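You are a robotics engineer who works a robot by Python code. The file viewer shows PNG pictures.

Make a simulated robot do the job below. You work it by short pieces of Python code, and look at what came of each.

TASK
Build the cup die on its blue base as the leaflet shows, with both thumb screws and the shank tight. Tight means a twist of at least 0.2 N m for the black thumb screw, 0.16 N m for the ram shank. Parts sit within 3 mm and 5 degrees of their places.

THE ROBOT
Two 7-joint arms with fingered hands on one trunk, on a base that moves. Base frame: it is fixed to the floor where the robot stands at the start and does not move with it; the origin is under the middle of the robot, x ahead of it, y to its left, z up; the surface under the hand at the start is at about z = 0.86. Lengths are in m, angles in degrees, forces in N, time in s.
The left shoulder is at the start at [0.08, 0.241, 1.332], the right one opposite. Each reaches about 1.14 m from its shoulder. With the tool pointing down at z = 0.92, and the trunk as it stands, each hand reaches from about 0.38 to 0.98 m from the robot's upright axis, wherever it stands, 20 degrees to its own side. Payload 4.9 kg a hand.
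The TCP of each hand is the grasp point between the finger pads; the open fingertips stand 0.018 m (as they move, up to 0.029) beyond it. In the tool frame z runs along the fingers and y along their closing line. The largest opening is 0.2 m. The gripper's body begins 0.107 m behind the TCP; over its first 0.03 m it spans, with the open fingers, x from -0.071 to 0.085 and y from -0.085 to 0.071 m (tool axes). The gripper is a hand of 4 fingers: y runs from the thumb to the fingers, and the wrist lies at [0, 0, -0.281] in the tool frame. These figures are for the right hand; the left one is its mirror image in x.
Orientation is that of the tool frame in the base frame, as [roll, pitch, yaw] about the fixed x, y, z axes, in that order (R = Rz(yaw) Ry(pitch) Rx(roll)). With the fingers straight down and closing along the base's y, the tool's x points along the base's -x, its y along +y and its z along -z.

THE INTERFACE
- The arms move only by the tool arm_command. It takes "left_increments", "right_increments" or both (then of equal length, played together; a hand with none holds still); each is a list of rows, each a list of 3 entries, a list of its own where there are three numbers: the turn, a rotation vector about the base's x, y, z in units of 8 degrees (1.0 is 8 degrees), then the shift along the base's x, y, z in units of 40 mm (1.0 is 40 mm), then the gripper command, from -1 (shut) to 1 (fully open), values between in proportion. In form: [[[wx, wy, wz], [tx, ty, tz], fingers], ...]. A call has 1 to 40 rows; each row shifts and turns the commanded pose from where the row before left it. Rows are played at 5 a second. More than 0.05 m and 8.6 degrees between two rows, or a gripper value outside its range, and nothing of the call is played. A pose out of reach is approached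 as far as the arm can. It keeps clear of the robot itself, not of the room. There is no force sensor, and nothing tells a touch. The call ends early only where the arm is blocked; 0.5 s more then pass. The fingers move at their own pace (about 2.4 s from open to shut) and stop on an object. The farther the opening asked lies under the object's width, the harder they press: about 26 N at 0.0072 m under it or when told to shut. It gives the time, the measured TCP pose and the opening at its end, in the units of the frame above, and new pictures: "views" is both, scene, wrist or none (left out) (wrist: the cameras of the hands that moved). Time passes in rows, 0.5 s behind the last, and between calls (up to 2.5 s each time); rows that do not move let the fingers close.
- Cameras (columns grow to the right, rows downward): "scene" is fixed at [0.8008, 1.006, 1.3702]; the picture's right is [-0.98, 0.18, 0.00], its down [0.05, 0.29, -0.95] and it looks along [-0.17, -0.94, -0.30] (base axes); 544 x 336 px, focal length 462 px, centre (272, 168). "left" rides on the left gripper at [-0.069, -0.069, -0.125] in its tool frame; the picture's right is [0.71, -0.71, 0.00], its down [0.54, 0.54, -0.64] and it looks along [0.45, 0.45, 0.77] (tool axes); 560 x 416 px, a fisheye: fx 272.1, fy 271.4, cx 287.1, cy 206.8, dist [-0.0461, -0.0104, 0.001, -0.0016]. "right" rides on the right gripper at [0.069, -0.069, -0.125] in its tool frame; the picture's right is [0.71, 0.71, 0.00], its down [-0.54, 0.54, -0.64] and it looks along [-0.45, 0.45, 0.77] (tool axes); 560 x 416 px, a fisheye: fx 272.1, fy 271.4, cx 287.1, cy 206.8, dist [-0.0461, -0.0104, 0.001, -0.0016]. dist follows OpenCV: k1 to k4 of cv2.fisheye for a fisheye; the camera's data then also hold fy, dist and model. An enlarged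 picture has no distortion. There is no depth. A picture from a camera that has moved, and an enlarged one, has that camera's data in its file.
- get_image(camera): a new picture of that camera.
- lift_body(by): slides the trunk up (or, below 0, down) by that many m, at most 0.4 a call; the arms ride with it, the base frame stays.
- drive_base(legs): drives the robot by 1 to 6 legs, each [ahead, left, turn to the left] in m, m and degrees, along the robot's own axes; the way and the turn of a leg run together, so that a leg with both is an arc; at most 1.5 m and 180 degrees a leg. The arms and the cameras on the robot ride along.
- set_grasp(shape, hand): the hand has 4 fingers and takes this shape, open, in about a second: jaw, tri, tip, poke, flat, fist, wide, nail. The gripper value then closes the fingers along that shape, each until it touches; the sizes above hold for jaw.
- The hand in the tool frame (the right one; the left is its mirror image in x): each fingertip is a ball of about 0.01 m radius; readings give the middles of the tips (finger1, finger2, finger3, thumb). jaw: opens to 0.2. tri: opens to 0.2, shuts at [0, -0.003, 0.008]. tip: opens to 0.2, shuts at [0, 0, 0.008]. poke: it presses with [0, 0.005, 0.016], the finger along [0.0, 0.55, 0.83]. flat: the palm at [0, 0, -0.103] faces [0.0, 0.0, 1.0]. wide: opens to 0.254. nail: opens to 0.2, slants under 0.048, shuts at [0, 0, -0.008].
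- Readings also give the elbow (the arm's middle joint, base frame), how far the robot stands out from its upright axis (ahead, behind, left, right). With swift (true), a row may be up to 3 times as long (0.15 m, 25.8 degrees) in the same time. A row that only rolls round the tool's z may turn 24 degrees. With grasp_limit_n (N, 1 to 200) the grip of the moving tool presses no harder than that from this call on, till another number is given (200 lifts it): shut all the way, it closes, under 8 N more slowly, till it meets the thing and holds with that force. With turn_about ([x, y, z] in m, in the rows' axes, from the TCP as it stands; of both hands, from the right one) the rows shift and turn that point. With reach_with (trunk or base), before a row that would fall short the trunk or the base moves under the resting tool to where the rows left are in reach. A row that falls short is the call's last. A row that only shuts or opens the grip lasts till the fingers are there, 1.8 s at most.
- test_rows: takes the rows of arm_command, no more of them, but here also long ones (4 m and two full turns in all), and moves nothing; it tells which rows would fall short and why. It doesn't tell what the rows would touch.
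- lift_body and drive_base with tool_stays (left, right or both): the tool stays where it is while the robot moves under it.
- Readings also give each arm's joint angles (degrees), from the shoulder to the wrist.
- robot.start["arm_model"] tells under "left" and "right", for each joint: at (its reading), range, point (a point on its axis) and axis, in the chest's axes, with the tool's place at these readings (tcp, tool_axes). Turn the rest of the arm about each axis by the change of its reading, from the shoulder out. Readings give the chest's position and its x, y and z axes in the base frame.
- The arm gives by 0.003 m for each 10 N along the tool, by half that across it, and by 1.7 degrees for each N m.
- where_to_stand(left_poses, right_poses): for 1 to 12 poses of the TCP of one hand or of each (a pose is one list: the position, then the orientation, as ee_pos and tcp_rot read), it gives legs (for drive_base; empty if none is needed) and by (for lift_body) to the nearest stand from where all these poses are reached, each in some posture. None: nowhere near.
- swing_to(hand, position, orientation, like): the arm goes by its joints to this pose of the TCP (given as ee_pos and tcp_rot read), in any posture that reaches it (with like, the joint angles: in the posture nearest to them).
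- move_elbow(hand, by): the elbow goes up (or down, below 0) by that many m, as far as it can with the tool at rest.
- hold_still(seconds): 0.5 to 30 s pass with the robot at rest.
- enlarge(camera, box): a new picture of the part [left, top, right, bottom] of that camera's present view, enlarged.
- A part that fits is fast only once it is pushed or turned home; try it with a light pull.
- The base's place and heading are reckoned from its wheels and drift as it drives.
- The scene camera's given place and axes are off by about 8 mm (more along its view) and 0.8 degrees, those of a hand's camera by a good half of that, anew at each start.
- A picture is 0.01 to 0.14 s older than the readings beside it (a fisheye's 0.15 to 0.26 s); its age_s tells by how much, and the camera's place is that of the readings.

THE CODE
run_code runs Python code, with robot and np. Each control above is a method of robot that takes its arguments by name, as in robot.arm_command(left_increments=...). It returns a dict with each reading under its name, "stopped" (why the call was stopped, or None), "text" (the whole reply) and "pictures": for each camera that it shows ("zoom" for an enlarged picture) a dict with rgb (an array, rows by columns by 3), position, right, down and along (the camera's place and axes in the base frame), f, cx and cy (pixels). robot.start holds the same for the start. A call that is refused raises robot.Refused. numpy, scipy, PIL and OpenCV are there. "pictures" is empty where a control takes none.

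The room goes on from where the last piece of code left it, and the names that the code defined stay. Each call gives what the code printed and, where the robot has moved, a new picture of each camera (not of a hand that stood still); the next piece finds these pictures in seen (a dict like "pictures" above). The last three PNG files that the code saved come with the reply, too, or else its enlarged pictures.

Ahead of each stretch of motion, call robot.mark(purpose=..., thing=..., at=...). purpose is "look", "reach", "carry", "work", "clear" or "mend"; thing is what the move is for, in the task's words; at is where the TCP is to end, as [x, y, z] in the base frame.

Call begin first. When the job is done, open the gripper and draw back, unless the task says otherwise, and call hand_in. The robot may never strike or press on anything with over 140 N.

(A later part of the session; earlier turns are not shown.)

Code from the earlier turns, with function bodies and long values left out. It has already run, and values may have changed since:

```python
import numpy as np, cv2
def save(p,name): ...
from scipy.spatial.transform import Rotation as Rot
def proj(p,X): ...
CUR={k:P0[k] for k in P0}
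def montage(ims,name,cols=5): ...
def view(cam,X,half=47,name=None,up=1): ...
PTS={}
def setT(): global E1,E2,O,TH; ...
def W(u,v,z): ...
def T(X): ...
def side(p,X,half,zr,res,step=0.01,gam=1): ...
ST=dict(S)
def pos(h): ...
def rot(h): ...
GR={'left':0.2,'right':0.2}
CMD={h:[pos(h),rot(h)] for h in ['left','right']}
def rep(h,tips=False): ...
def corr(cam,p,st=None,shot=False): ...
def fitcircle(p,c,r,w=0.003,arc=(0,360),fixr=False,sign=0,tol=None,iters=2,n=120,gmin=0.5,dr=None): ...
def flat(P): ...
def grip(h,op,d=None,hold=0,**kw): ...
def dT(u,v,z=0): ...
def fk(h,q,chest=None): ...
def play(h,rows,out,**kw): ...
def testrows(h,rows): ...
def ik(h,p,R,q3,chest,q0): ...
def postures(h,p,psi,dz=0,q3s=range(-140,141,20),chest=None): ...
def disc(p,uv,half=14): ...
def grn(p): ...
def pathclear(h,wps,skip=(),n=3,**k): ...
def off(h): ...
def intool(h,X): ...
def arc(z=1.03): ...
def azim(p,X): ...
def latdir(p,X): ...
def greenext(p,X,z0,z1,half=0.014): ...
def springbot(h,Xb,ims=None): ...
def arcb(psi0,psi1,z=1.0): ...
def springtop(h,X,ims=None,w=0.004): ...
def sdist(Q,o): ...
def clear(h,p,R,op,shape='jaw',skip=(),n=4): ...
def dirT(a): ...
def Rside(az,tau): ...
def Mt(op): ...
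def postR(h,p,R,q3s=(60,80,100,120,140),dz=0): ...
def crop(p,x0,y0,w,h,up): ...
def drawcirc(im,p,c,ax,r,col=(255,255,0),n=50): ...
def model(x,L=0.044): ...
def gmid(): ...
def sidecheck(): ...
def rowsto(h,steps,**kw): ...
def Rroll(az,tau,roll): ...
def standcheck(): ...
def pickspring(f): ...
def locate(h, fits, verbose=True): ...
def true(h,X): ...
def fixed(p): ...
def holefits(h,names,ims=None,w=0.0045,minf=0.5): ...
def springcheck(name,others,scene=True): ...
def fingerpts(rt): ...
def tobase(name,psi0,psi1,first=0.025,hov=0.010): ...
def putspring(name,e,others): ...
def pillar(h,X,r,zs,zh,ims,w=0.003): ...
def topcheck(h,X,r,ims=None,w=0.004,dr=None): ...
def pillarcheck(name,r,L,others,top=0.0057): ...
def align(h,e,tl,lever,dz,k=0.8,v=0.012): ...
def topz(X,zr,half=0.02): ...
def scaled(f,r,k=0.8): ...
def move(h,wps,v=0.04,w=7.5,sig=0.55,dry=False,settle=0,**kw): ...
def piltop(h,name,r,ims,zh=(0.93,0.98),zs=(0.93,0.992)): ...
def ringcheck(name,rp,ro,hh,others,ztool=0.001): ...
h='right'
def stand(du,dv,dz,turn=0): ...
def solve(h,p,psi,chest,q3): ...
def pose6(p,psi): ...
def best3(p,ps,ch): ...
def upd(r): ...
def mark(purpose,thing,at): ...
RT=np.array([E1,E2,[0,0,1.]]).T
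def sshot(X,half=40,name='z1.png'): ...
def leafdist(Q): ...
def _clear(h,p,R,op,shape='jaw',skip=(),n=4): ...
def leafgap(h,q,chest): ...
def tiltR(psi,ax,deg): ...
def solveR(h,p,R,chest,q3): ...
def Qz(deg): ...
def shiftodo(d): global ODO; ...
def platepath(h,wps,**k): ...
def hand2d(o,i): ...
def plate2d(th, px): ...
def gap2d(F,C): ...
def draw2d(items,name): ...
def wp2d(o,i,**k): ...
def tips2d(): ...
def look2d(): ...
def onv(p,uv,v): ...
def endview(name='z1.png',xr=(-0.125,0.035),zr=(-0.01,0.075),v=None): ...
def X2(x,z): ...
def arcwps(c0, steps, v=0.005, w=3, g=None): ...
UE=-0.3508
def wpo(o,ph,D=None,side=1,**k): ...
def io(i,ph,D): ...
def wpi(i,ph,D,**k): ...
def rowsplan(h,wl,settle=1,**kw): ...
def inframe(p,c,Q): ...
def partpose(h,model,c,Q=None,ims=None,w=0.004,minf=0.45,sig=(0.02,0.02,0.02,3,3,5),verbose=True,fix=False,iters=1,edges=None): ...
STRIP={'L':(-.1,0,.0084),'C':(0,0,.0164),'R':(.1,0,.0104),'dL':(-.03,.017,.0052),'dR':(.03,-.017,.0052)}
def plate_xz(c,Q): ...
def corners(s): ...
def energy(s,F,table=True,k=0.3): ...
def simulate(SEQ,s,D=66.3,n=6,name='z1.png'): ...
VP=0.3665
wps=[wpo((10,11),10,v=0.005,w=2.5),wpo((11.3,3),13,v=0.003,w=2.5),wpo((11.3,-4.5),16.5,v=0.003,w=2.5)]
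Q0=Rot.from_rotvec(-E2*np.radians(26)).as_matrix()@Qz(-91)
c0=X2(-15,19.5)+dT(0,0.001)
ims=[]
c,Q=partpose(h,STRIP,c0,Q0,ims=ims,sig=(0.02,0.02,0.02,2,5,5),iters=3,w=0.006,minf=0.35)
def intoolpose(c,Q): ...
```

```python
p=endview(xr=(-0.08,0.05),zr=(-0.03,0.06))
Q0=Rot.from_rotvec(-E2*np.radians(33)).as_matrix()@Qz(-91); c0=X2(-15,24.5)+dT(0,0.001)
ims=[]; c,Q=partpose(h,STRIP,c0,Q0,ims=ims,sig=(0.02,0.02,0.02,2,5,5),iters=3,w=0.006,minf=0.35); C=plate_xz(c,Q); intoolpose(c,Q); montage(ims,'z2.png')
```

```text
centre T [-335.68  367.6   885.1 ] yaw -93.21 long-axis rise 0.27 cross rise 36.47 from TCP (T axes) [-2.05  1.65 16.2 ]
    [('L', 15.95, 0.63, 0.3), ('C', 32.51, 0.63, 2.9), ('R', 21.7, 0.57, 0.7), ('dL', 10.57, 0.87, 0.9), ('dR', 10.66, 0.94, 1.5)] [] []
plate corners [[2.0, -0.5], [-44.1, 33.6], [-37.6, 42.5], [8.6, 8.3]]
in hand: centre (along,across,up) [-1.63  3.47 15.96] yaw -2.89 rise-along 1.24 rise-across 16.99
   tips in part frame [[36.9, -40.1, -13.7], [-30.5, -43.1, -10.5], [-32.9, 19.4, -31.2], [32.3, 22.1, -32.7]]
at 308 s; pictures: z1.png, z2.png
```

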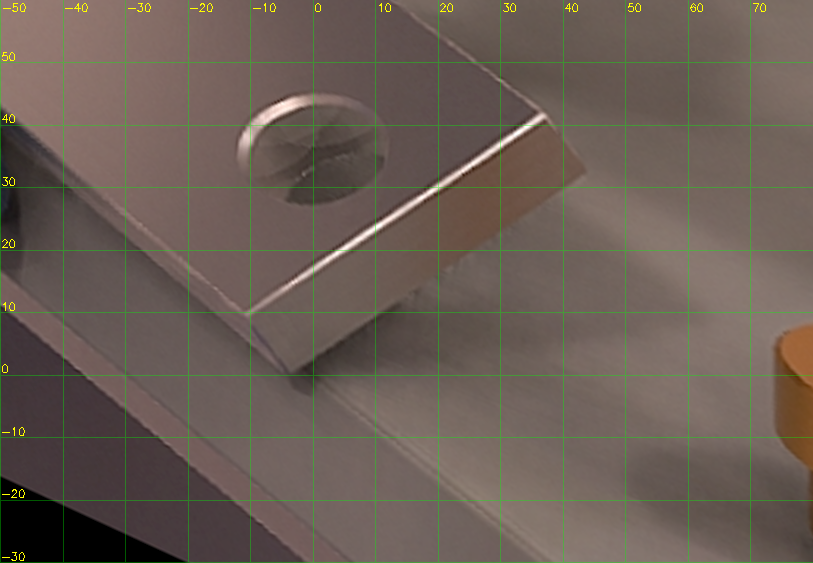

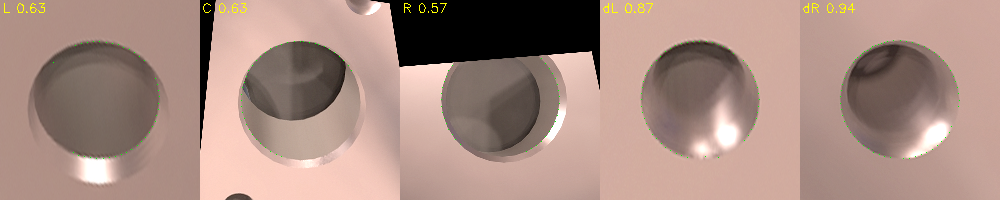

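```python
g_hold=GR[h]
def wpc(o,ph,D=66,**k):
    w_=wpo(o,ph,D=D,**k); w_.pop('g'); return w_
BIAS=dT(0,0,0.0)
wps=[wpc((13,2),12,v=0.005,w=2.5),wpc((12,15),1,v=0.005,w=2.5),wpc((-25,22),-4,v=0.008,w=2.5)]
move(h,wps,sig=0.5,settle=1); rep(h,True); tips2d(); p=endview()
Q0=Rot.from_rotvec(-E2*np.radians(10)).as_matrix()@Qz(-91.5); c0=pos(h)+dT(-0.002,0.0016,0.014)
ims=[]; c,Q=partpose(h,STRIP,c0,Q0,ims=ims,sig=(0.02,0.02,0.02,2,5,5),iters=3,w=0.006,minf=0.35); C=plate_xz(c,Q); intoolpose(c,Q); sshot(W(UE+0.05,VP-0.03,0.89),50,'z2.png')
```

```text
t 311.8 right [ 1.0245 -0.1746  0.8904] T [-293.   365.5  890.4] rpy [177.1, -2.5, 91.5] psi -88.5 open 0.0722 cmd-meas [ 0.3 -1.2 -2.2] [ 0.33  0.09 -0.23]
   q [2.9, 94.2, 120.5, 66.9, 77.0, 65.2, 111.9] elbow [0.8123, 0.1366, 1.3425] chest z 1.3304
   tips [[45.4, -0.2, 7.7], [0.0, 44.4, 7.9], [-46.2, -0.1, 8.9], [0.2, -46.1, 8.2]]
tips x,z,v [[-25.5, 24.2, 333.2], [-25.9, 24.3, 396.9], [-89.9, 19.0, 398.2], [-89.7, 19.4, 332.8]]
centre T [-294.96  367.07  904.4 ] yaw -91.48 long-axis rise -0.26 cross rise 10.00 from TCP (T axes) [-2.   1.6 14. ]
    [] [] []
plate corners [[-29.3, 29.1], [-85.9, 39.0], [-84.0, 49.9], [-27.4, 39.9]]
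in hand: centre (along,across,up) [-1.67 -2.93 13.83] yaw -1.54 rise-along -0.08 rise-across 13.82
   tips in part frame [[34.7, -32.4, -14.1], [-28.9, -33.6, -14.2], [-31.8, 28.4, -30.4], [33.5, 30.0, -30.0]]
at 318 s; pictures: scene, right, z1.png, z2.png
```

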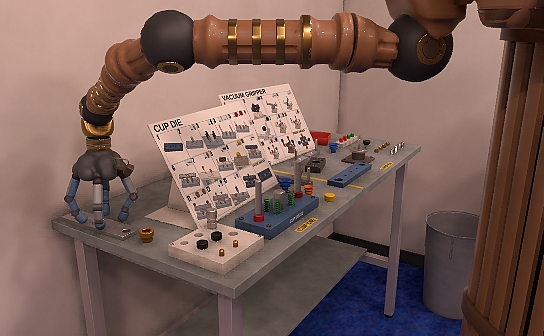

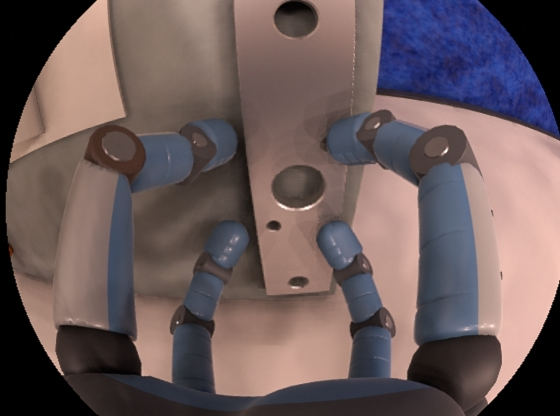

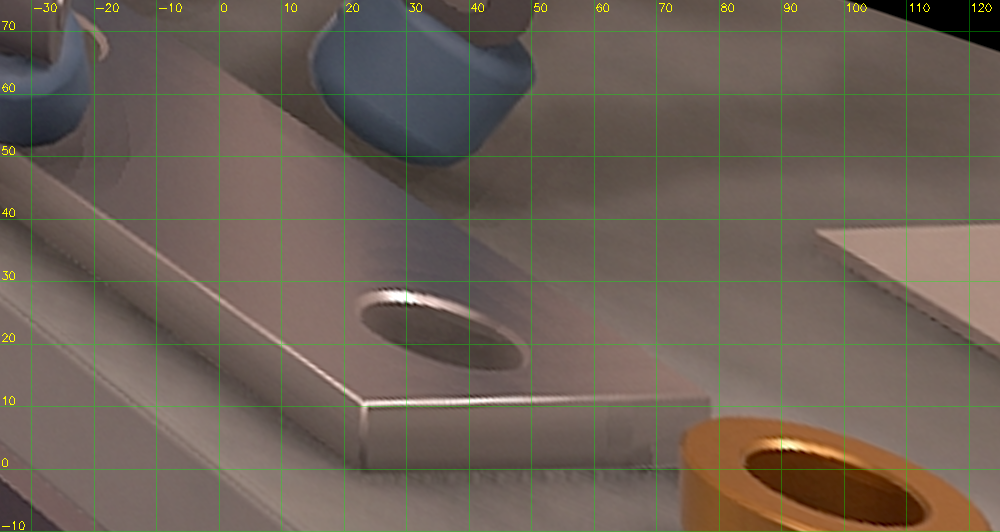

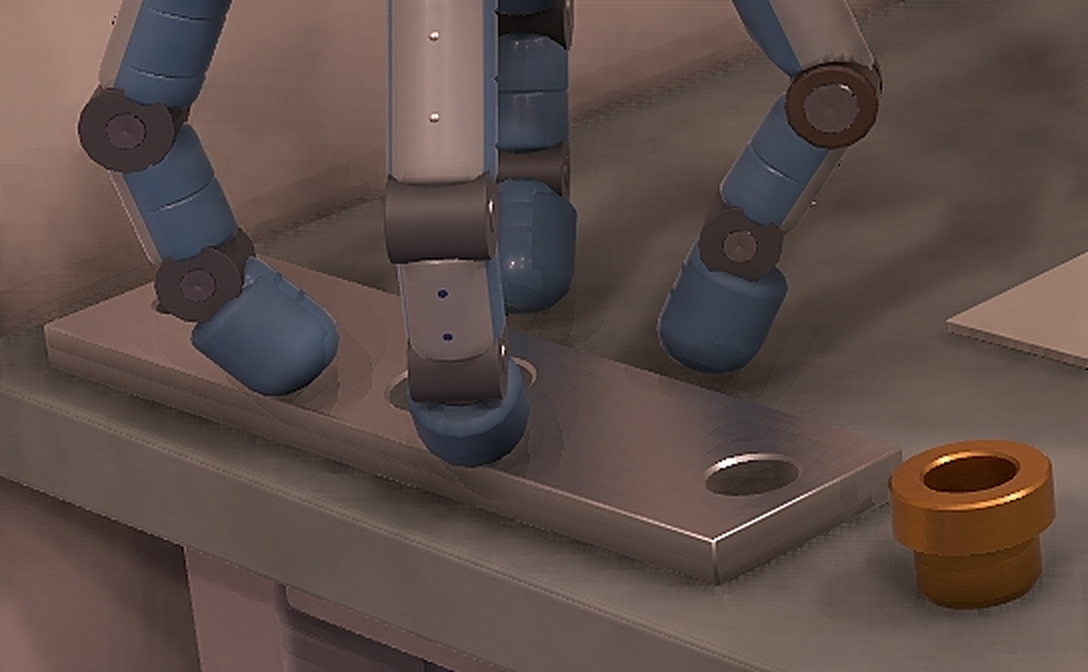

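```python
CUR[h]=robot.get_image(camera=h)['pictures'][h]
ims=[]; c,Q=partpose(h,STRIP,W(-.302,.367,.8705),Qz(-91.5),ims=ims,sig=(0.02,0.02,0.02,1,0.3,5),iters=3,w=0.007,minf=0.35); C=plate_xz(c,Q)
X=PTS['bush1']; print(proj(corr(h,CUR[h]),X))
ps=view('scene',X-[0,0,0.012],22); f=fitcircle(ps,X,0.018,0.005,dr=0.001); print('scene bush',(T(f['c'])*1e3).round(1),f['r']*2e3,f['frac'])
montage(ims,'z1.png'); save(side(ps,X,0.03,(0.85,0.90),0.0001,0.005,0.8),'z2.png'); rep(h,True)
```

```text
centre T [-304.59  367.69  871.6 ] yaw -88.28 long-axis rise -0.05 cross rise 0.56 from TCP (T axes) [-11.62   2.22 -18.8 ]
    [('L', 16.88, 0.69, 0.5), ('C', 32.8, 1.0, 1.1), ('R', 20.82, 0.93, 0.1), ('dL', 10.55, 0.97, 2.5), ('dR', 10.61, 0.45, 0.9)] [] []
plate corners [[-17.6, 0.8], [-75.0, 1.4], [-74.9, 12.4], [-17.5, 11.8]]
[286.82103869 -93.40524362]
scene bush [-293.7  200.6  887. ] 34.09167567919796 0.7083333333333334
t 311.8 right [ 1.0245 -0.1746  0.8904] T [-293.   365.5  890.4] rpy [177.1, -2.5, 91.5] psi -88.5 open 0.0722 cmd-meas [ 0.3 -1.2 -2.2] [ 0.33  0.09 -0.23]
   q [2.9, 94.2, 120.5, 66.9, 77.0, 65.2, 111.9] elbow [0.8123, 0.1366, 1.3425] chest z 1.3304
   tips [[45.4, -0.2, 7.7], [0.0, 44.4, 7.9], [-46.2, -0.1, 8.9], [0.2, -46.1, 8.2]]
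at 325 s; pictures: z1.png, z2.png
```

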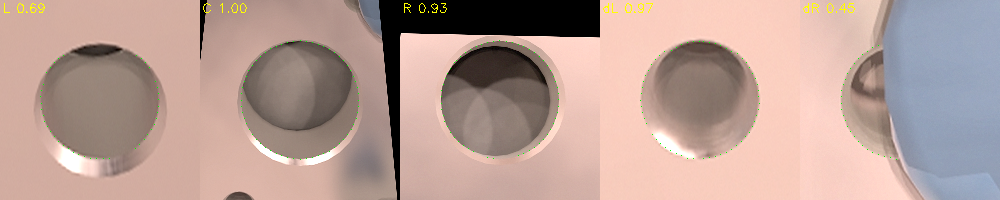

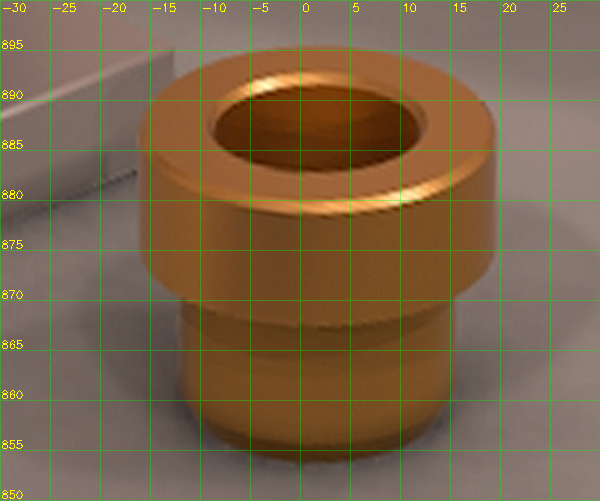

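```python
mark('mend','steel stripper plate',W(-0.296,0.296,0.889))
tgt=np.r_[c[:2],c[2]+0.0072]
grip(h,0.099,grasp_limit_n=200); rep(h,True)
move(h,[dict(p=tgt+[0,0,0.012],psi=-86.9,v=0.008,w=3),dict(p=tgt+[0,0,-0.003],v=0.005)],sig=0.4,settle=1); rep(h,True)
c,Q=partpose(h,STRIP,c,Q,sig=(0.02,0.02,0.02,1,0.3,5),iters=2,w=0.004,minf=0.35); intoolpose(c,Q)
```

```text
t 326.9 right [ 1.0246 -0.1745  0.8901] T [-293.1  365.5  890.1] rpy [177.1, -2.5, 91.5] psi -88.5 open 0.0975 cmd-meas [ 0.2 -1.3 -1.9] [ 0.33  0.09 -0.23]
   q [2.9, 94.2, 120.5, 66.9, 77.0, 65.2, 111.9] elbow [0.8142, 0.1396, 1.3394] chest z 1.3304
   tips [[58.8, 0.1, 8.0], [0.1, 59.7, 8.6], [-58.5, 0.1, 9.4], [0.3, -59.7, 8.4]]
t 328.3 right [ 1.0356 -0.166   0.8799] T [-306.8  367.6  879.9] rpy [179.8, 0.3, 93.1] psi -86.9 open 0.0977 cmd-meas [-1.5 -1.7 -4.1] [ 0.29  0.22 -0.  ]
   q [1.4, 91.8, 118.9, 63.6, 74.8, 65.0, 115.3] elbow [0.8131, 0.1513, 1.3256] chest z 1.3305
   tips [[58.8, 0.1, 8.0], [0.1, 59.7, 8.6], [-59.1, 0.1, 7.7], [0.3, -59.7, 8.4]]
centre T [-306.    368.16  870.82] yaw -88.27 long-axis rise -0.27 cross rise 0.88 from TCP (T axes) [ 0.85  0.59 -9.08]
    [('L', 16.83, 0.7, 0.5), ('C', 32.73, 1.0, 1.1), ('R', 20.87, 0.75, 0.1), ('dL', 10.55, 0.93, 2.4), ('dR', 10.06, 0.59, 1.7)] [] []
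in hand: centre (along,across,up) [-0.51  0.85 -9.08] yaw -0.01 rise-along 0.09 rise-across 0.80
   tips in part frame [[42.0, -42.5, 1.6], [-41.6, -43.1, 1.2], [-41.4, 40.9, 0.9], [42.9, 41.2, 0.0]]
at 328 s; pictures: scene, right, 1086_zoom.png, 1087_zoom.png, 1088_zoom.png
```

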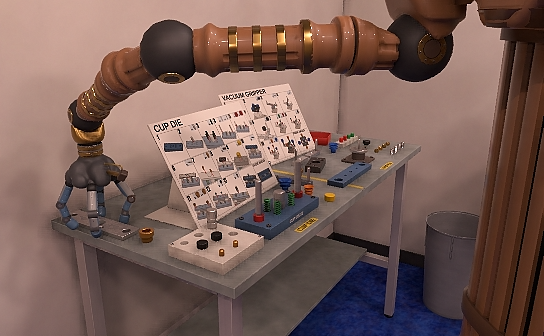

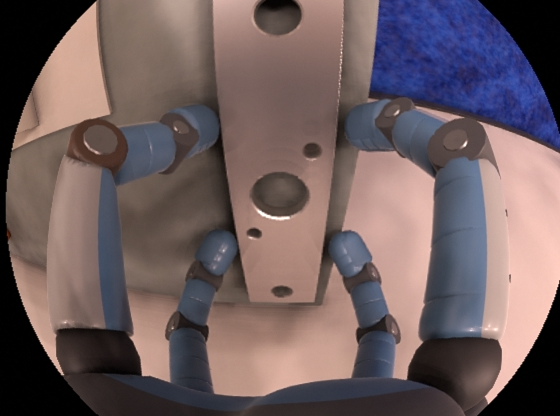

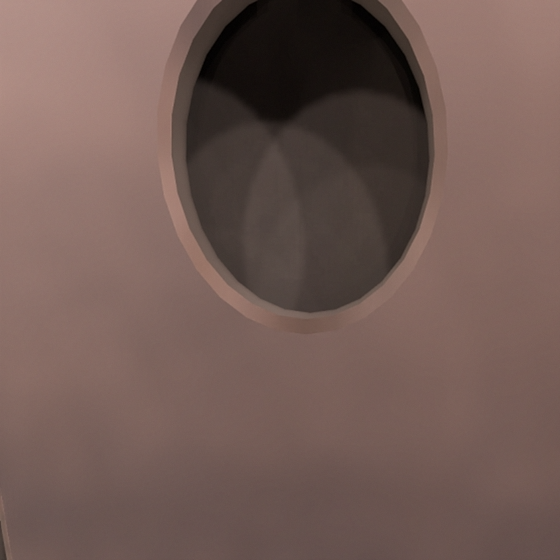

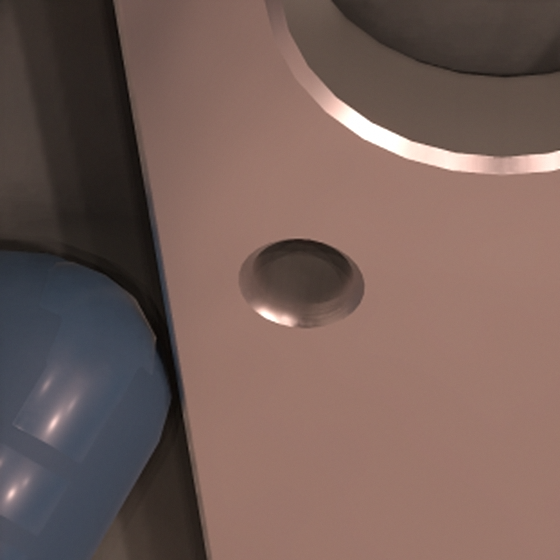

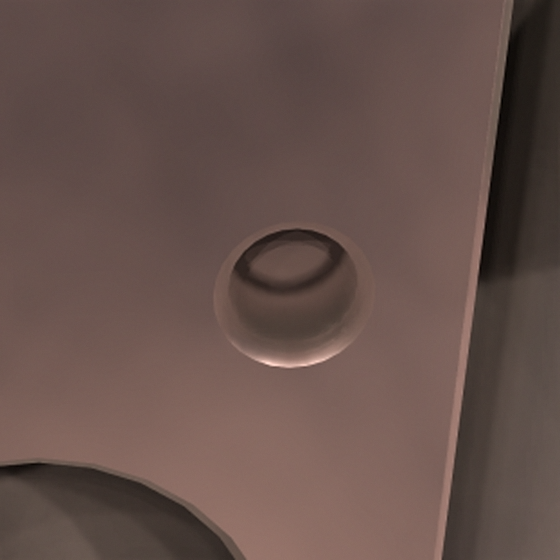

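```python
grip(h,0.05,d=[0,0,-0.0012],hold=1,grasp_limit_n=15); rep(h,True)
c,Q=partpose(h,STRIP,c,Q,sig=(0.02,0.02,0.02,1,0.3,5),iters=2,w=0.004,minf=0.35); intoolpose(c,Q)
p0,R0=CMD[h]; piv=c+Q@[-0.118,0,-0.010]; rel=pos(h)-piv
def tiltwp(ang,pivnew,yawd=0,dz=0,**k):
    Qr=Rot.from_rotvec(-E1*np.radians(ang)).as_matrix()@Rot.from_euler('z',yawd,degrees=True).as_matrix()
    return dict(p=pivnew+Qr@rel+[0,0,dz],R=Qr@R0,**k)
print(T(piv))
move(h,[tiltwp(10,piv+dT(0.002,-0.003,0),-0.5,dz=0.003,v=0.004,w=2)],sig=0.5,settle=1); rep(h,True)
Q0=Rot.from_rotvec(-E1*np.radians(9.5)).as_matrix()@Qz(-88.8)
c,Q=partpose(h,STRIP,pos(h)+rot(h)@[0,0,0.009],Q0,sig=(0.02,0.02,0.02,2,0.5,5),iters=2,w=0.004,minf=0.35); intoolpose(c,Q)
print('ends z',(c+Q@[-.118,0,-.01])[2],(c+Q@[.118,0,-.01])[2]); sshot(W(-0.30,0.32,0.885),65)
```

```text
t 329.4 right [ 1.0341 -0.1672  0.8788] T [-304.9  367.3  878.8] rpy [-180.0, 0.1, 93.1] psi -86.9 open 0.0832 cmd-meas [ 0.  -0.5 -4.2] [0.1  0.01 0.  ]
   q [1.6, 91.7, 118.8, 63.2, 74.6, 65.3, 115.5] elbow [0.814, 0.1476, 1.3236] chest z 1.3295
   tips [[50.2, 1.3, 7.8], [0.7, 50.7, 7.0], [-50.4, -1.2, 8.5], [0.6, -50.4, 7.4]]
centre T [-304.41  367.73  869.87] yaw -88.24 long-axis rise 0.09 cross rise 1.13 from TCP (T axes) [ 0.54  0.42 -8.93]
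    [('L', 16.44, 0.71, 0.3), ('C', 32.8, 1.0, 1.0), ('R', 20.87, 0.72, 0.2), ('dL', 10.53, 0.94, 2.1), ('dR', 10.07, 0.57, 1.7)] [] []
in hand: centre (along,across,up) [-0.39  0.54 -8.94] yaw 0.02 rise-along 0.16 rise-across 1.06
   tips in part frame [[35.0, -36.9, 1.7], [-35.0, -36.8, 2.7], [-34.4, 36.0, -0.1], [36.5, 34.7, 0.8]]
[-0.30782329  0.48566914  0.85968003]
t 331.9 right [ 1.0358 -0.168   0.9024] T [-305.5  369.1  902.4] rpy [-173.1, -7.2, 92.4] psi -87.6 open 0.0513 cmd-meas [-0.8 -1.3 -0.3] [ 0.    0.05 -0.23]
   q [8.7, 90.1, 117.7, 48.4, 69.1, 79.5, 123.8] elbow [0.8049, 0.0902, 1.3119] chest z 1.3297
   tips [[32.6, -0.2, 7.7], [0.3, 31.7, 6.7], [-31.7, -0.2, 7.5], [0.3, -34.5, 7.2]]
centre T [-305.54  367.54  893.54] yaw -88.78 long-axis rise 9.50 cross rise -0.20 from TCP (T axes) [ 0.   -1.56 -8.86]
    [] [] []
in hand: centre (along,across,up) [-0. -0. -9.] yaw -0.27 rise-along -0.46 rise-across 0.00
   tips in part frame [[23.3, -22.8, 1.5], [-22.1, -22.7, 2.1], [-22.4, 22.5, 1.3], [24.5, 24.3, 2.0]]
ends z 0.8642014354339265 0.9031441277675394
at 332 s; pictures: scene, right, z1.png
```

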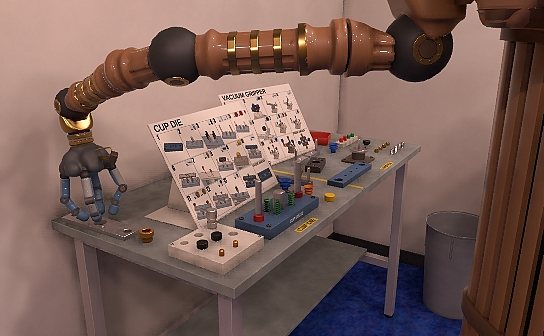

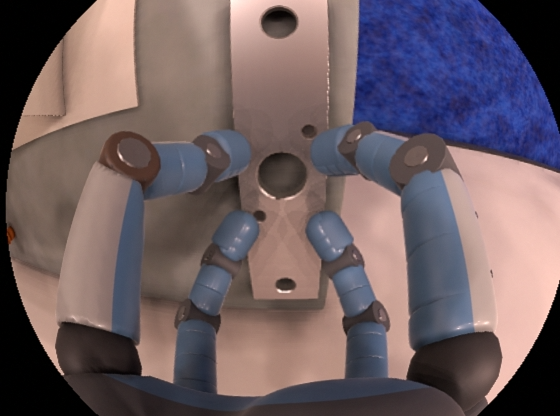

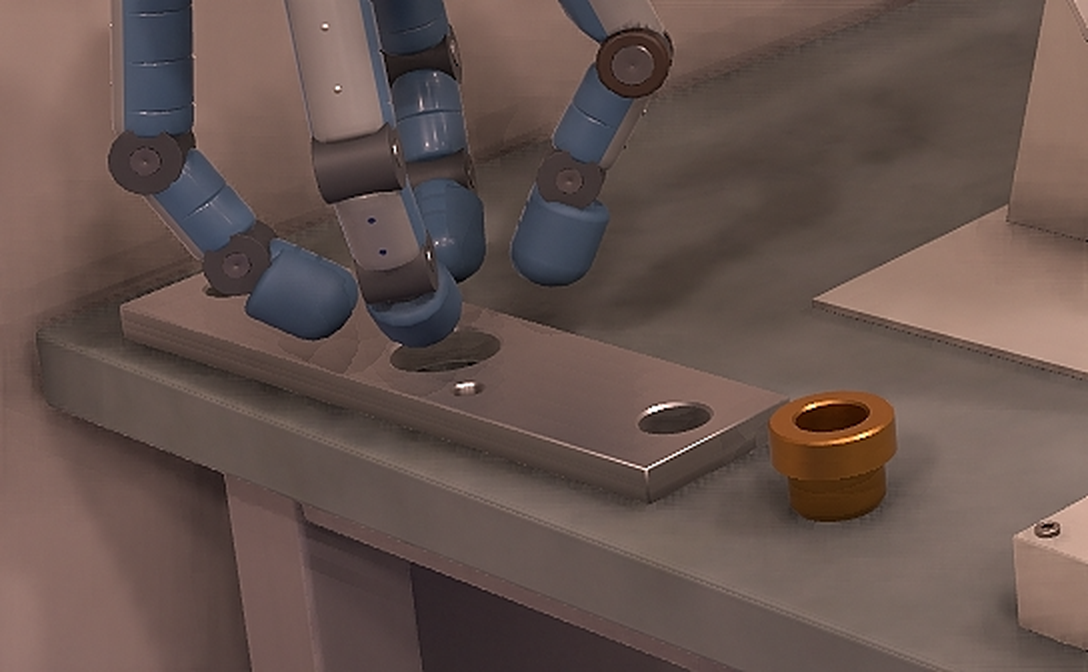

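```python
ims=[]; c,Q=partpose(h,STRIP,W(-.3045,.3677,.870),Qz(-88.3),ims=ims,sig=(0.02,0.02,0.02,1,0.3,5),iters=3,w=0.005,minf=0.35)
yw=np.degrees(np.arctan2(*(RT.T@Q)[[1,0],0])); SOFF=0.066
tgt=c+SOFF*Qz(yw)[:,0]; tgt[2]=0.8790
wps=[dict(p=tgt+[0,0,0.022],psi=yw+1.4,g=0.099,v=0.015,w=4,n=4),dict(p=tgt+[0,0,0.006],v=0.008),dict(p=tgt+[0,0,-0.002],v=0.004)]
pathclear(h,wps,skip=('table',))
move(h,wps,sig=0.4,settle=1,grasp_limit_n=200); rep(h,True)
c,Q=partpose(h,STRIP,c,Q,sig=(0.02,0.02,0.02,1,0.3,5),iters=2,w=0.004,minf=0.35); intoolpose(c,Q)
X=PTS['bush1']; f=topcheck(h,X,0.0178,ims,0.005); montage(ims,'z1.png')
```

```text
centre T [-305.6   365.66  869.25] yaw -87.56 long-axis rise -0.02 cross rise 0.00 from TCP (T axes) [ -0.06  -3.43 -33.15]
    [('L', 16.9, 1.0, 0.1), ('C', 32.85, 1.0, 0.5), ('R', 20.87, 0.99, 0.1), ('dL', 9.89, 0.69, 1.2), ('dR', 10.62, 0.72, 0.8)] [] []
clear [(38.7, 'bush1', 'th'), (56.9, 'leaflet', 'palm'), (65.9, 'wall', 'palm')]
t 334.6 right [ 0.9834 -0.1198  0.879 ] T [-304.3  297.9  879. ] rpy [179.9, 0.0, 93.9] psi -86.1 open 0.0984 cmd-meas [ 0.3 -2.3 -2. ] [-0.01  0.1  -0.06]
   q [-5.9, 96.2, 121.3, 80.5, 77.7, 60.6, 106.0] elbow [0.8172, 0.2079, 1.3558] chest z 1.3302
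   tips [[58.9, 0.5, 7.8], [-0.5, 58.6, 7.9], [-59.1, 0.0, 7.7], [-0.2, -58.9, 7.5]]
centre T [-305.94  363.96  870.93] yaw -87.58 long-axis rise 0.14 cross rise 0.09 from TCP (T axes) [-1.68 66.04 -8.07]
    [('L', 16.82, 0.66, 0.3), ('C', 32.64, 0.99, 2.5), ('R', 20.72, 1.0, 0.1), ('dL', 10.55, 0.94, 3.3), ('dR', 10.55, 0.96, 2.6)] [] []
in hand: centre (along,across,up) [-66.04   1.26  -8.15] yaw -0.12 rise-along 0.21 rise-across 0.16
   tips in part frame [[107.4, -43.0, 0.1], [24.3, -42.3, 0.3], [24.2, 40.6, 0.3], [107.5, 40.8, 0.1]]
top [-298.65  198.98  887.  ] dia 35.65 0.5 tool [ 69.19 -70.92  -8.12]
at 335 s; pictures: scene, right, z1.png
```

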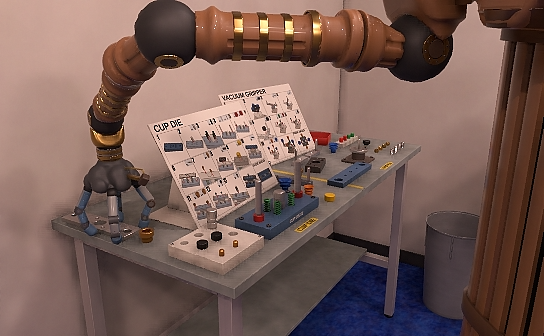

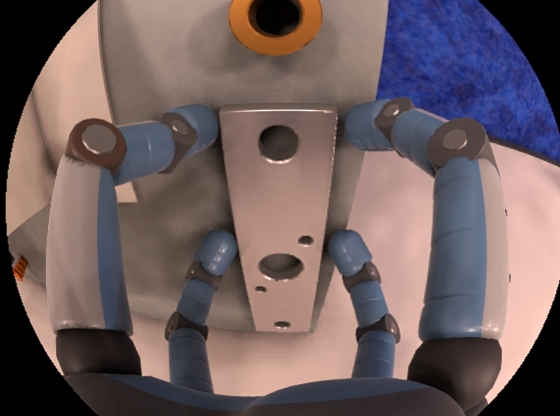

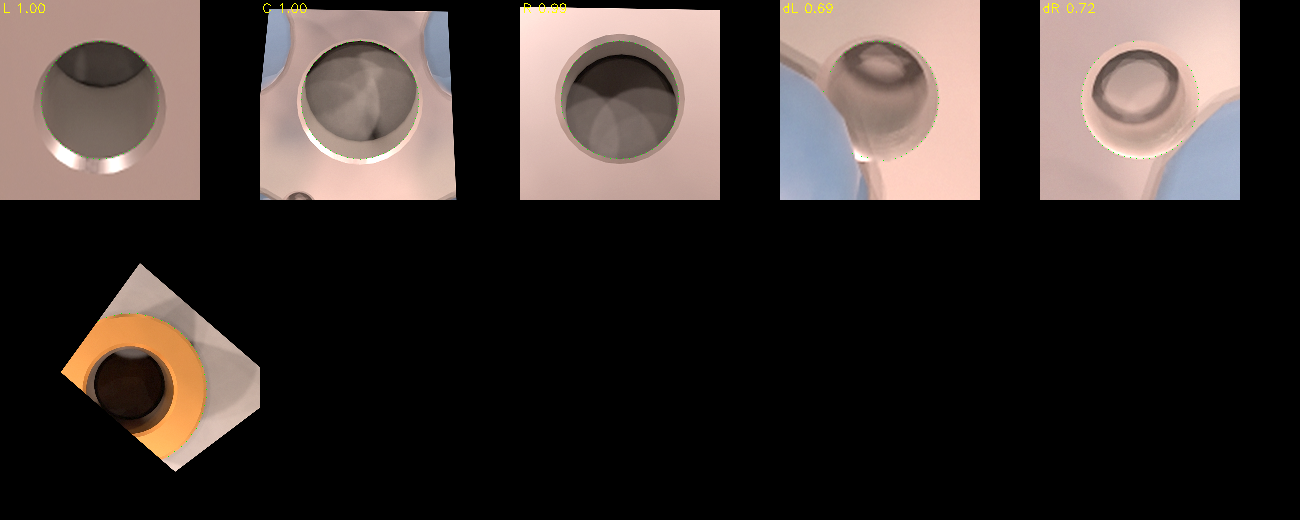

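```python
BU=W(-.2986,.199,.887)
grip(h,0.05,hold=2,grasp_limit_n=15); rep(h,True)
p0,R0=CMD[h]; rel=p0-c
def platewp(cn,yawd,pitch=0,dz=0,**k):
    Qy=Rot.from_euler('z',yawd,degrees=True).as_matrix(); ax=Qy@Q[:,1]; Qr=Rot.from_rotvec(-ax*np.radians(pitch)).as_matrix()@Qy
    return dict(p=cn+Qr@rel+[0,0,dz],R=Qr@R0,**k)
wps=[platewp(np.r_[W(UE+0.023,0.370,0)[:2],c[2]],-41,v=0.008,w=4)]
move(h,wps,sig=0.5,dry=True)
move(h,wps,sig=0.5,settle=1); rep(h,True)
Q0=Qz(-128); c0=np.r_[(pos(h)-SOFF*Q0[:,0])[:2],0.8705]
c,Q=partpose(h,STRIP,c0,Q0,sig=(0.02,0.02,0.02,0.5,0.5,5),iters=3,w=0.005,minf=0.35); intoolpose(c,Q); tips2d(); sshot(W(-0.345,0.35,0.88),65)
```

```text
t 335.8 right [ 0.9824 -0.1195  0.8787] T [-303.8  297.   878.7] rpy [180.0, -0.1, 93.9] psi -86.1 open 0.0825 cmd-meas [ 1.3 -2.6 -1.7] [-0.1  -0.01 -0.06]
   q [-5.9, 96.1, 121.3, 80.4, 77.6, 60.7, 106.1] elbow [0.8142, 0.2065, 1.3545] chest z 1.3302
   tips [[48.4, 3.0, 7.2], [3.0, 47.4, 7.1], [-48.5, -4.0, 7.3], [-0.8, -50.5, 6.9]]
12 every row is in reach
t 338.5 right [ 1.0426 -0.0861  0.879 ] T [-369.5  317.5  879. ] rpy [179.9, 0.4, 53.0] psi -127.0 open 0.0821 cmd-meas [ 0.1 -2.8 -2. ] [ 0.38 -0.16 -0.16]
   q [-7.9, 92.1, 117.3, 70.7, 78.0, 65.0, 157.1] elbow [0.8141, 0.2223, 1.3289] chest z 1.3302
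   tips [[48.4, 2.2, 6.5], [3.6, 47.9, 6.5], [-47.6, -2.4, 7.2], [-0.8, -50.5, 6.9]]
centre T [-328.7   370.09  872.19] yaw -128.24 long-axis rise -0.00 cross rise 0.30 from TCP (T axes) [40.81 52.59 -6.81]
    [('L', 16.84, 0.63, 0.2), ('C', 32.68, 1.0, 2.3), ('R', 20.71, 0.68, 0.2), ('dL', 10.59, 0.86, 2.8), ('dR', 10.55, 0.97, 2.7)] [] []
in hand: centre (along,across,up) [-66.52  -0.67  -7.22] yaw 0.13 rise-along 0.35 rise-across 0.09
   tips in part frame [[99.1, -35.3, 0.2], [35.1, -35.8, 0.6], [34.6, 35.9, -0.2], [101.7, 36.7, -0.4]]
tips x,z,v [[67.0, 11.7, 314.1], [27.8, 12.1, 364.7], [-28.9, 11.6, 320.6], [12.0, 11.5, 267.4]]
at 339 s; pictures: scene, right, z1.png
```

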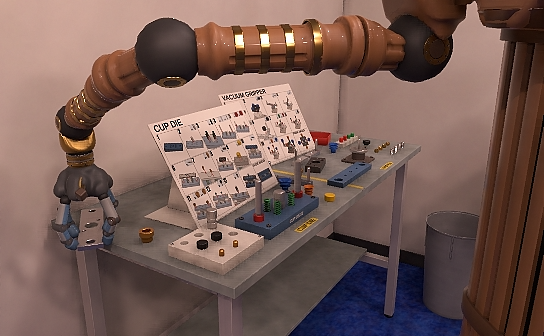

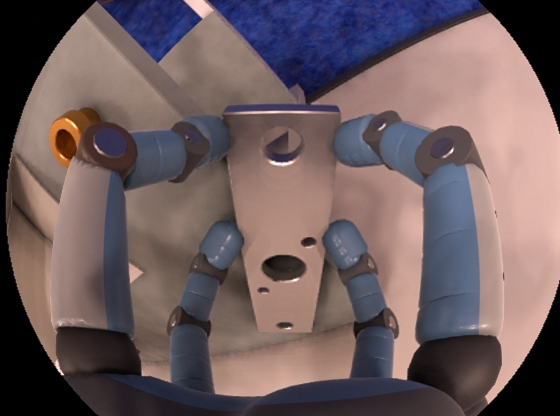

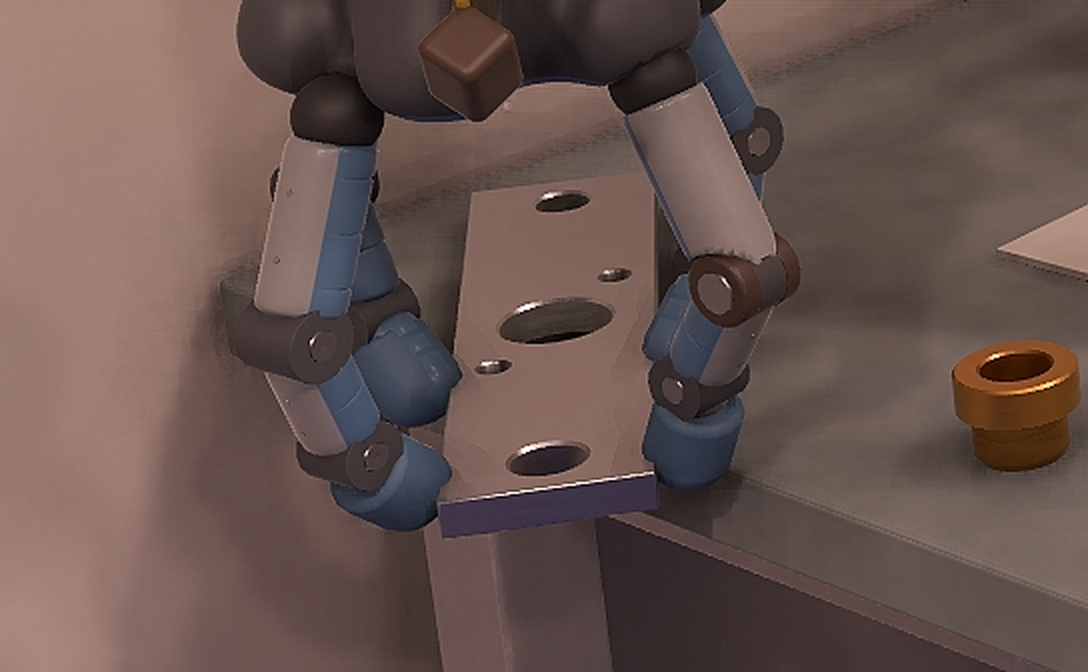

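```python
grip(h,0.098,grasp_limit_n=200); rep(h,True)
p0,R0=CMD[h]; Rn=Rot.from_rotvec(-R0[:,1]*np.radians(5.2)).as_matrix()@R0
move(h,[dict(p=p0+[0,0,-0.0052]-(Rn@[0,0,0.008]-R0@[0,0,0.008]),R=Rn,v=0.003,w=2.5)],sig=0.35,settle=1); rep(h,True)
c,Q=partpose(h,STRIP,c,Q,sig=(0.02,0.02,0.02,0.5,0.5,5),iters=2,w=0.004,minf=0.35); intoolpose(c,Q); tips2d()
```

```text
t 340.6 right [ 1.0426 -0.0874  0.8783] T [-368.6  318.4  878.3] rpy [-180.0, 0.6, 53.1] psi -126.9 open 0.0983 cmd-meas [ 0.1 -1.5 -1.3] [ 0.48 -0.36 -0.26]
   q [-8.0, 92.1, 117.2, 70.7, 77.8, 65.0, 157.3] elbow [0.8141, 0.2223, 1.3289] chest z 1.3302
   tips [[60.0, 0.6, 7.4], [0.0, 59.4, 7.5], [-61.3, 0.9, 8.0], [-0.2, -59.0, 8.7]]
t 341.6 right [ 1.0439 -0.0876  0.8737] T [-369.3  319.5  873.7] rpy [179.9, 5.3, 52.9] psi -127.1 open 0.0976 cmd-meas [-0.8 -0.7 -1.9] [ 0.14  0.02 -0.07]
   q [-9.6, 90.0, 115.1, 68.7, 75.1, 64.9, 161.7] elbow [0.8148, 0.2346, 1.3107] chest z 1.3302
   tips [[60.0, 0.6, 7.4], [0.0, 59.4, 7.5], [-59.2, 0.3, 8.9], [-0.2, -59.0, 8.7]]
centre T [-328.77  371.61  871.39] yaw -128.58 long-axis rise -0.07 cross rise 0.42 from TCP (T axes) [40.54 52.13 -2.31]
    [('L', 16.79, 0.63, 0.3), ('C', 32.51, 0.92, 2.2), ('R', 20.65, 0.8, 0.2), ('dL', 10.57, 0.88, 2.9), ('dR', 10.55, 0.93, 2.9)] [] []
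in hand: centre (along,across,up) [-65.74  -0.97  -6.65] yaw -0.01 rise-along 3.76 rise-across -3.24
   tips in part frame [[107.5, -41.4, -10.2], [23.6, -40.8, -4.7], [23.5, 42.8, -1.4], [106.9, 43.3, -6.6]]
tips x,z,v [[77.3, 0.3, 313.4], [24.6, 5.8, 378.6], [-40.8, 9.8, 326.6], [10.8, 4.5, 261.0]]
at 342 s; pictures: scene, right, 1135_zoom.png, 1136_zoom.png, 1137_zoom.png
```

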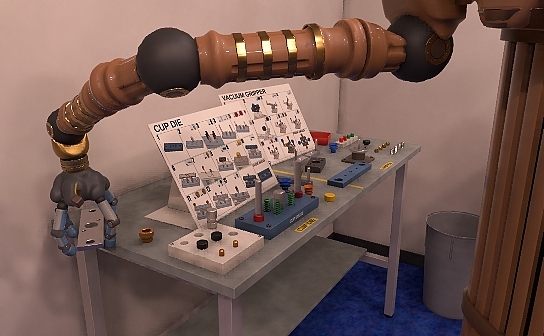

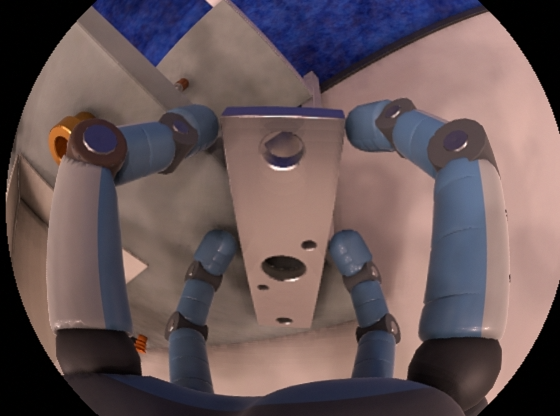

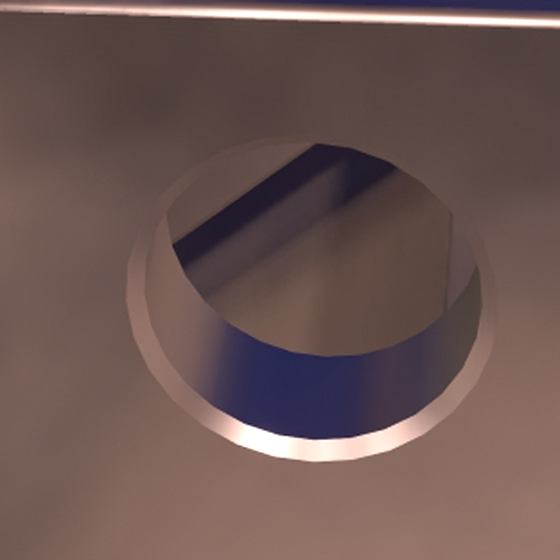

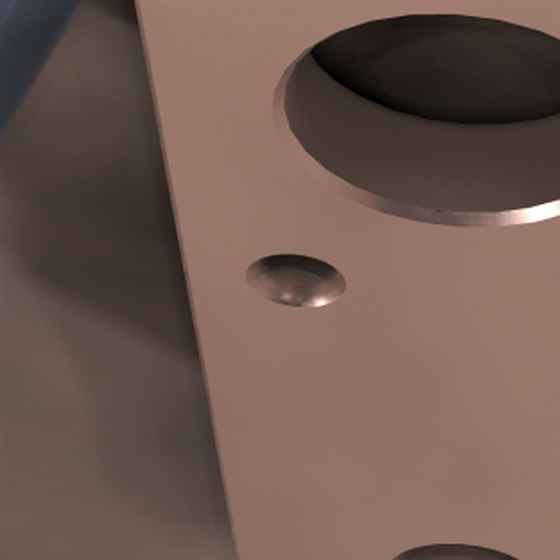

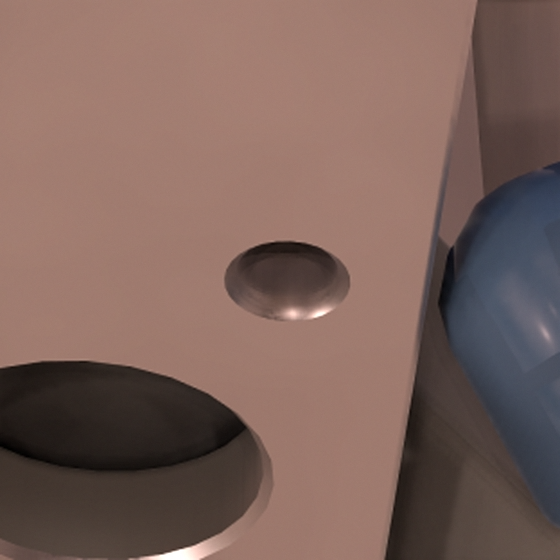

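```python
grip(h,0.05,d=[0,0,0.0008],hold=2,grasp_limit_n=20); rep(h,True)
c,Q=partpose(h,STRIP,c,Q,sig=(0.02,0.02,0.02,0.5,0.5,5),iters=2,w=0.004,minf=0.35); intoolpose(c,Q)
p0,R0=CMD[h]; yw=np.degrees(np.arctan2(*(RT.T@Q)[[1,0],0])); piv=c+Qz(yw)@[-0.118,0,-0.010]; rel=pos(h)-piv+[0,0,-0.0015]; Q_=Qz(yw); print(T(piv))
def endwp(u,v,yaw_,pitch,dz=0,**k):
    Qy=Rot.from_euler('z',yaw_-yw,degrees=True).as_matrix(); ax=Qy@Q_[:,1]; Qr=Rot.from_rotvec(-ax*np.radians(pitch)).as_matrix()@Qy
    return dict(p=W(u,v,piv[2])+Qr@rel+[0,0,dz],R=Qr@R0,**k)
t0=T(piv)
wps=[endwp(t0[0],t0[1],yw,8,0.003,v=0.007,w=2),endwp(-.2986,.465,-90,10.3,0.003,v=0.01,w=4)]
move(h,wps,sig=0.5,settle=1); rep(h,True)
Q0=Rot.from_rotvec(-E1*np.radians(10)).as_matrix()@Qz(-90); c0=W(-.2986,.465,piv[2])+Q0@[0.118,0,0.010]
c,Q=partpose(h,STRIP,c0,Q0,sig=(0.02,0.02,0.02,2,2,5),iters=3,w=0.005,minf=0.35); intoolpose(c,Q)
print('ends z',(c+Q@[-.118,0,-.01])[2],(c+Q@[.118,0,-.01])[2]); ims=[]; f=topcheck(h,BU,0.0178,ims,0.005); sshot(W(-0.30,0.30,0.89),65)
```

```text
t 343.5 right [ 1.0438 -0.085   0.8731] T [-371.1  317.6  873.1] rpy [-180.0, 5.3, 52.8] psi -127.2 open 0.0778 cmd-meas [-0.7 -3.3 -0.5] [ 0.08 -0.06  0.04]
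   q [-9.6, 90.0, 115.1, 68.7, 75.1, 65.0, 161.9] elbow [0.8148, 0.2346, 1.3107] chest z 1.3302
   tips [[48.3, 5.5, 6.7], [5.5, 47.3, 6.4], [-46.4, -4.1, 6.1], [0.3, -47.4, 8.5]]
centre T [-329.44  370.21  871.32] yaw -129.57 long-axis rise 0.17 cross rise 0.44 from TCP (T axes) [41.69 52.6  -1.78]
    [('L', 16.82, 0.63, 0.3), ('C', 32.45, 0.82, 2.1), ('R', 20.64, 0.75, 0.2), ('dL', 10.57, 0.85, 2.4), ('dR', 10.55, 0.97, 3.0)] [] []
in hand: centre (along,across,up) [-66.86  -0.45  -6.14] yaw -0.87 rise-along 3.98 rise-across -3.24
   tips in part frame [[97.4, -35.6, -9.4], [37.7, -36.1, -4.9], [36.3, 36.8, -0.4], [99.7, 35.8, -7.3]]
[-0.2542739   0.46117198  0.86132002]
Traceback (most recent call last):
  File "code185", line 8, in <module>
    wps=[endwp(t0[0],t0[1],yw,8,0.003,v=0.007,w=2),endwp(-.2986,.465,-90,10.3,0.003,v=0.01,w=4)]
         ~~~~~^^^^^^^^^^^^^^^^^^^^^^^^^^^^^^^^^^^^
TypeError: endwp() got multiple values for argument 'v'
at 343 s; pictures: scene, right, 1142_zoom.png, 1143_zoom.png, 1144_zoom.png
```

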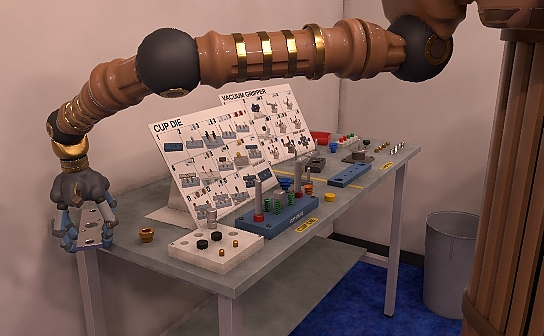

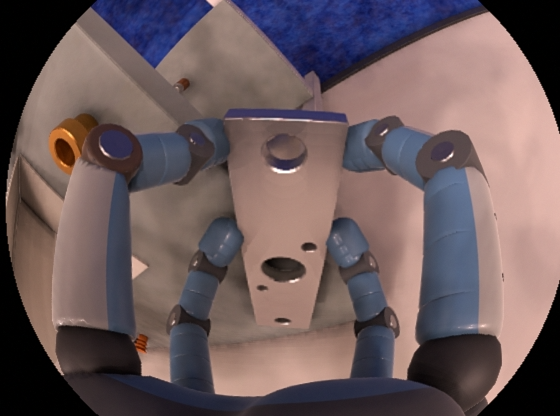

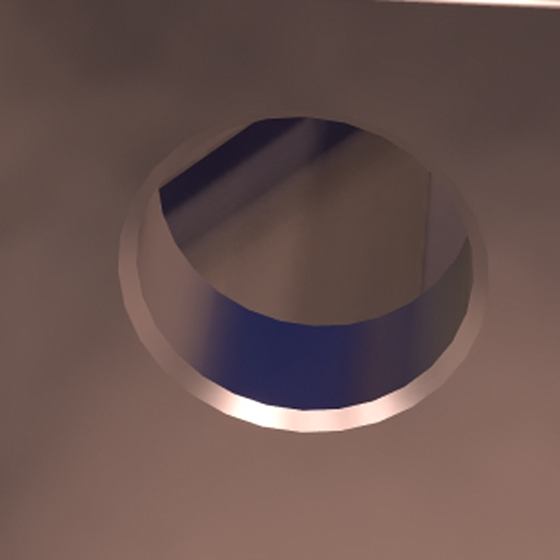

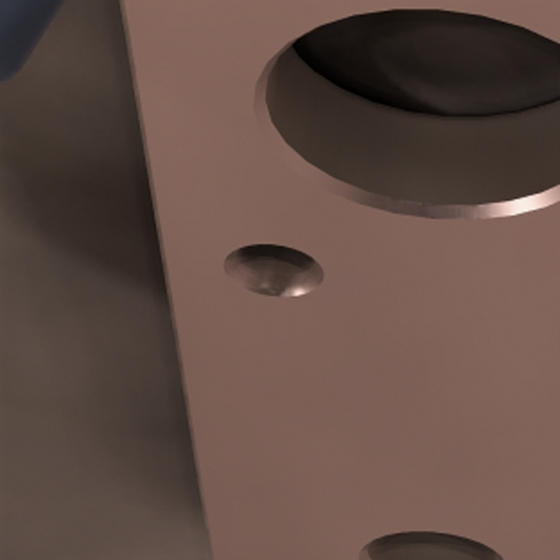

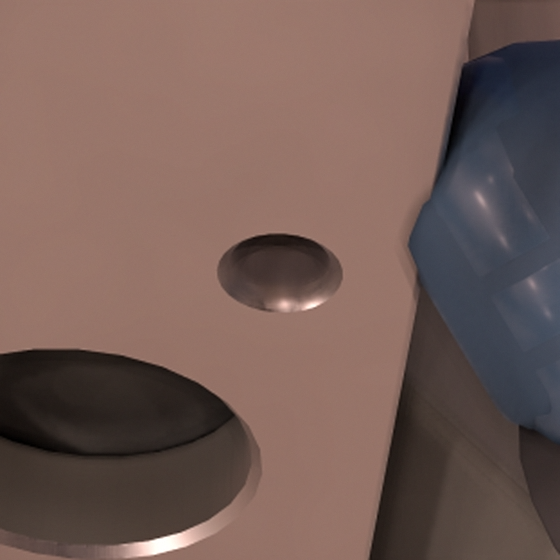

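```python
def endwp(uu,vv,yaw_,pitch,dz=0,**k):
    Qy=Rot.from_euler('z',yaw_-yw,degrees=True).as_matrix(); ax=Qy@Q_[:,1]; Qr=Rot.from_rotvec(-ax*np.radians(pitch)).as_matrix()@Qy
    return dict(p=W(uu,vv,piv[2])+Qr@rel+[0,0,dz],R=Qr@R0,**k)
wps=[endwp(t0[0],t0[1],yw,8,0.003,v=0.007,w=2),endwp(-.2986,.465,-90,10.3,0.003,v=0.01,w=4)]
move(h,wps,sig=0.5,settle=1); rep(h,True)
Q0=Rot.from_rotvec(-E1*np.radians(10)).as_matrix()@Qz(-90); c0=W(-.2986,.465,piv[2])+Q0@[0.118,0,0.010]
c,Q=partpose(h,STRIP,c0,Q0,sig=(0.02,0.02,0.02,2,2,5),iters=3,w=0.005,minf=0.35); intoolpose(c,Q)
print('ends z',(c+Q@[-.118,0,-.01])[2],(c+Q@[.118,0,-.01])[2]); ims=[]; f=topcheck(h,BU,0.0178,ims,0.005); sshot(W(-0.30,0.30,0.89),65)
```

```text
t 347.5 right [ 0.9703 -0.1134  0.9083] T [-299.9  284.   908.3] rpy [-172.9, -2.4, 92.3] psi -87.7 open 0.0774 cmd-meas [-1.3 -2.4 -0.8] [-0.17  0.03  0.29]
   q [-5.7, 96.9, 119.1, 77.3, 69.6, 68.3, 113.1] elbow [0.8141, 0.2024, 1.3621] chest z 1.3306
   tips [[46.6, 5.0, 6.8], [3.4, 47.3, 6.9], [-47.1, -3.8, 7.2], [-0.1, -47.5, 7.9]]
centre T [-299.81  350.22  893.22] yaw -90.69 long-axis rise 10.75 cross rise 0.40 from TCP (T axes) [ 5.000e-02  6.620e+01 -1.508e+01]
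    [('L', 16.76, 0.62, 0.2), ('C', 32.56, 0.86, 2.3), ('R', 20.69, 0.94, 0.1), ('dL', 10.48, 0.94, 2.6), ('dR', 10.53, 0.91, 3.0)] [] []
in hand: centre (along,across,up) [-67.5    0.65  -7.29] yaw -1.31 rise-along 4.12 rise-across -3.11
   tips in part frame [[97.5, -34.5, -8.4], [37.2, -35.5, -4.2], [36.0, 36.3, -0.5], [99.9, 35.7, -5.9]]
ends z 0.8613790652045783 0.905414465631361
top [-299.06  199.65  887.  ] dia 35.76 1.0 tool [ 59.12 -55.85  30.94]
at 348 s; pictures: scene, right, z1.png
```

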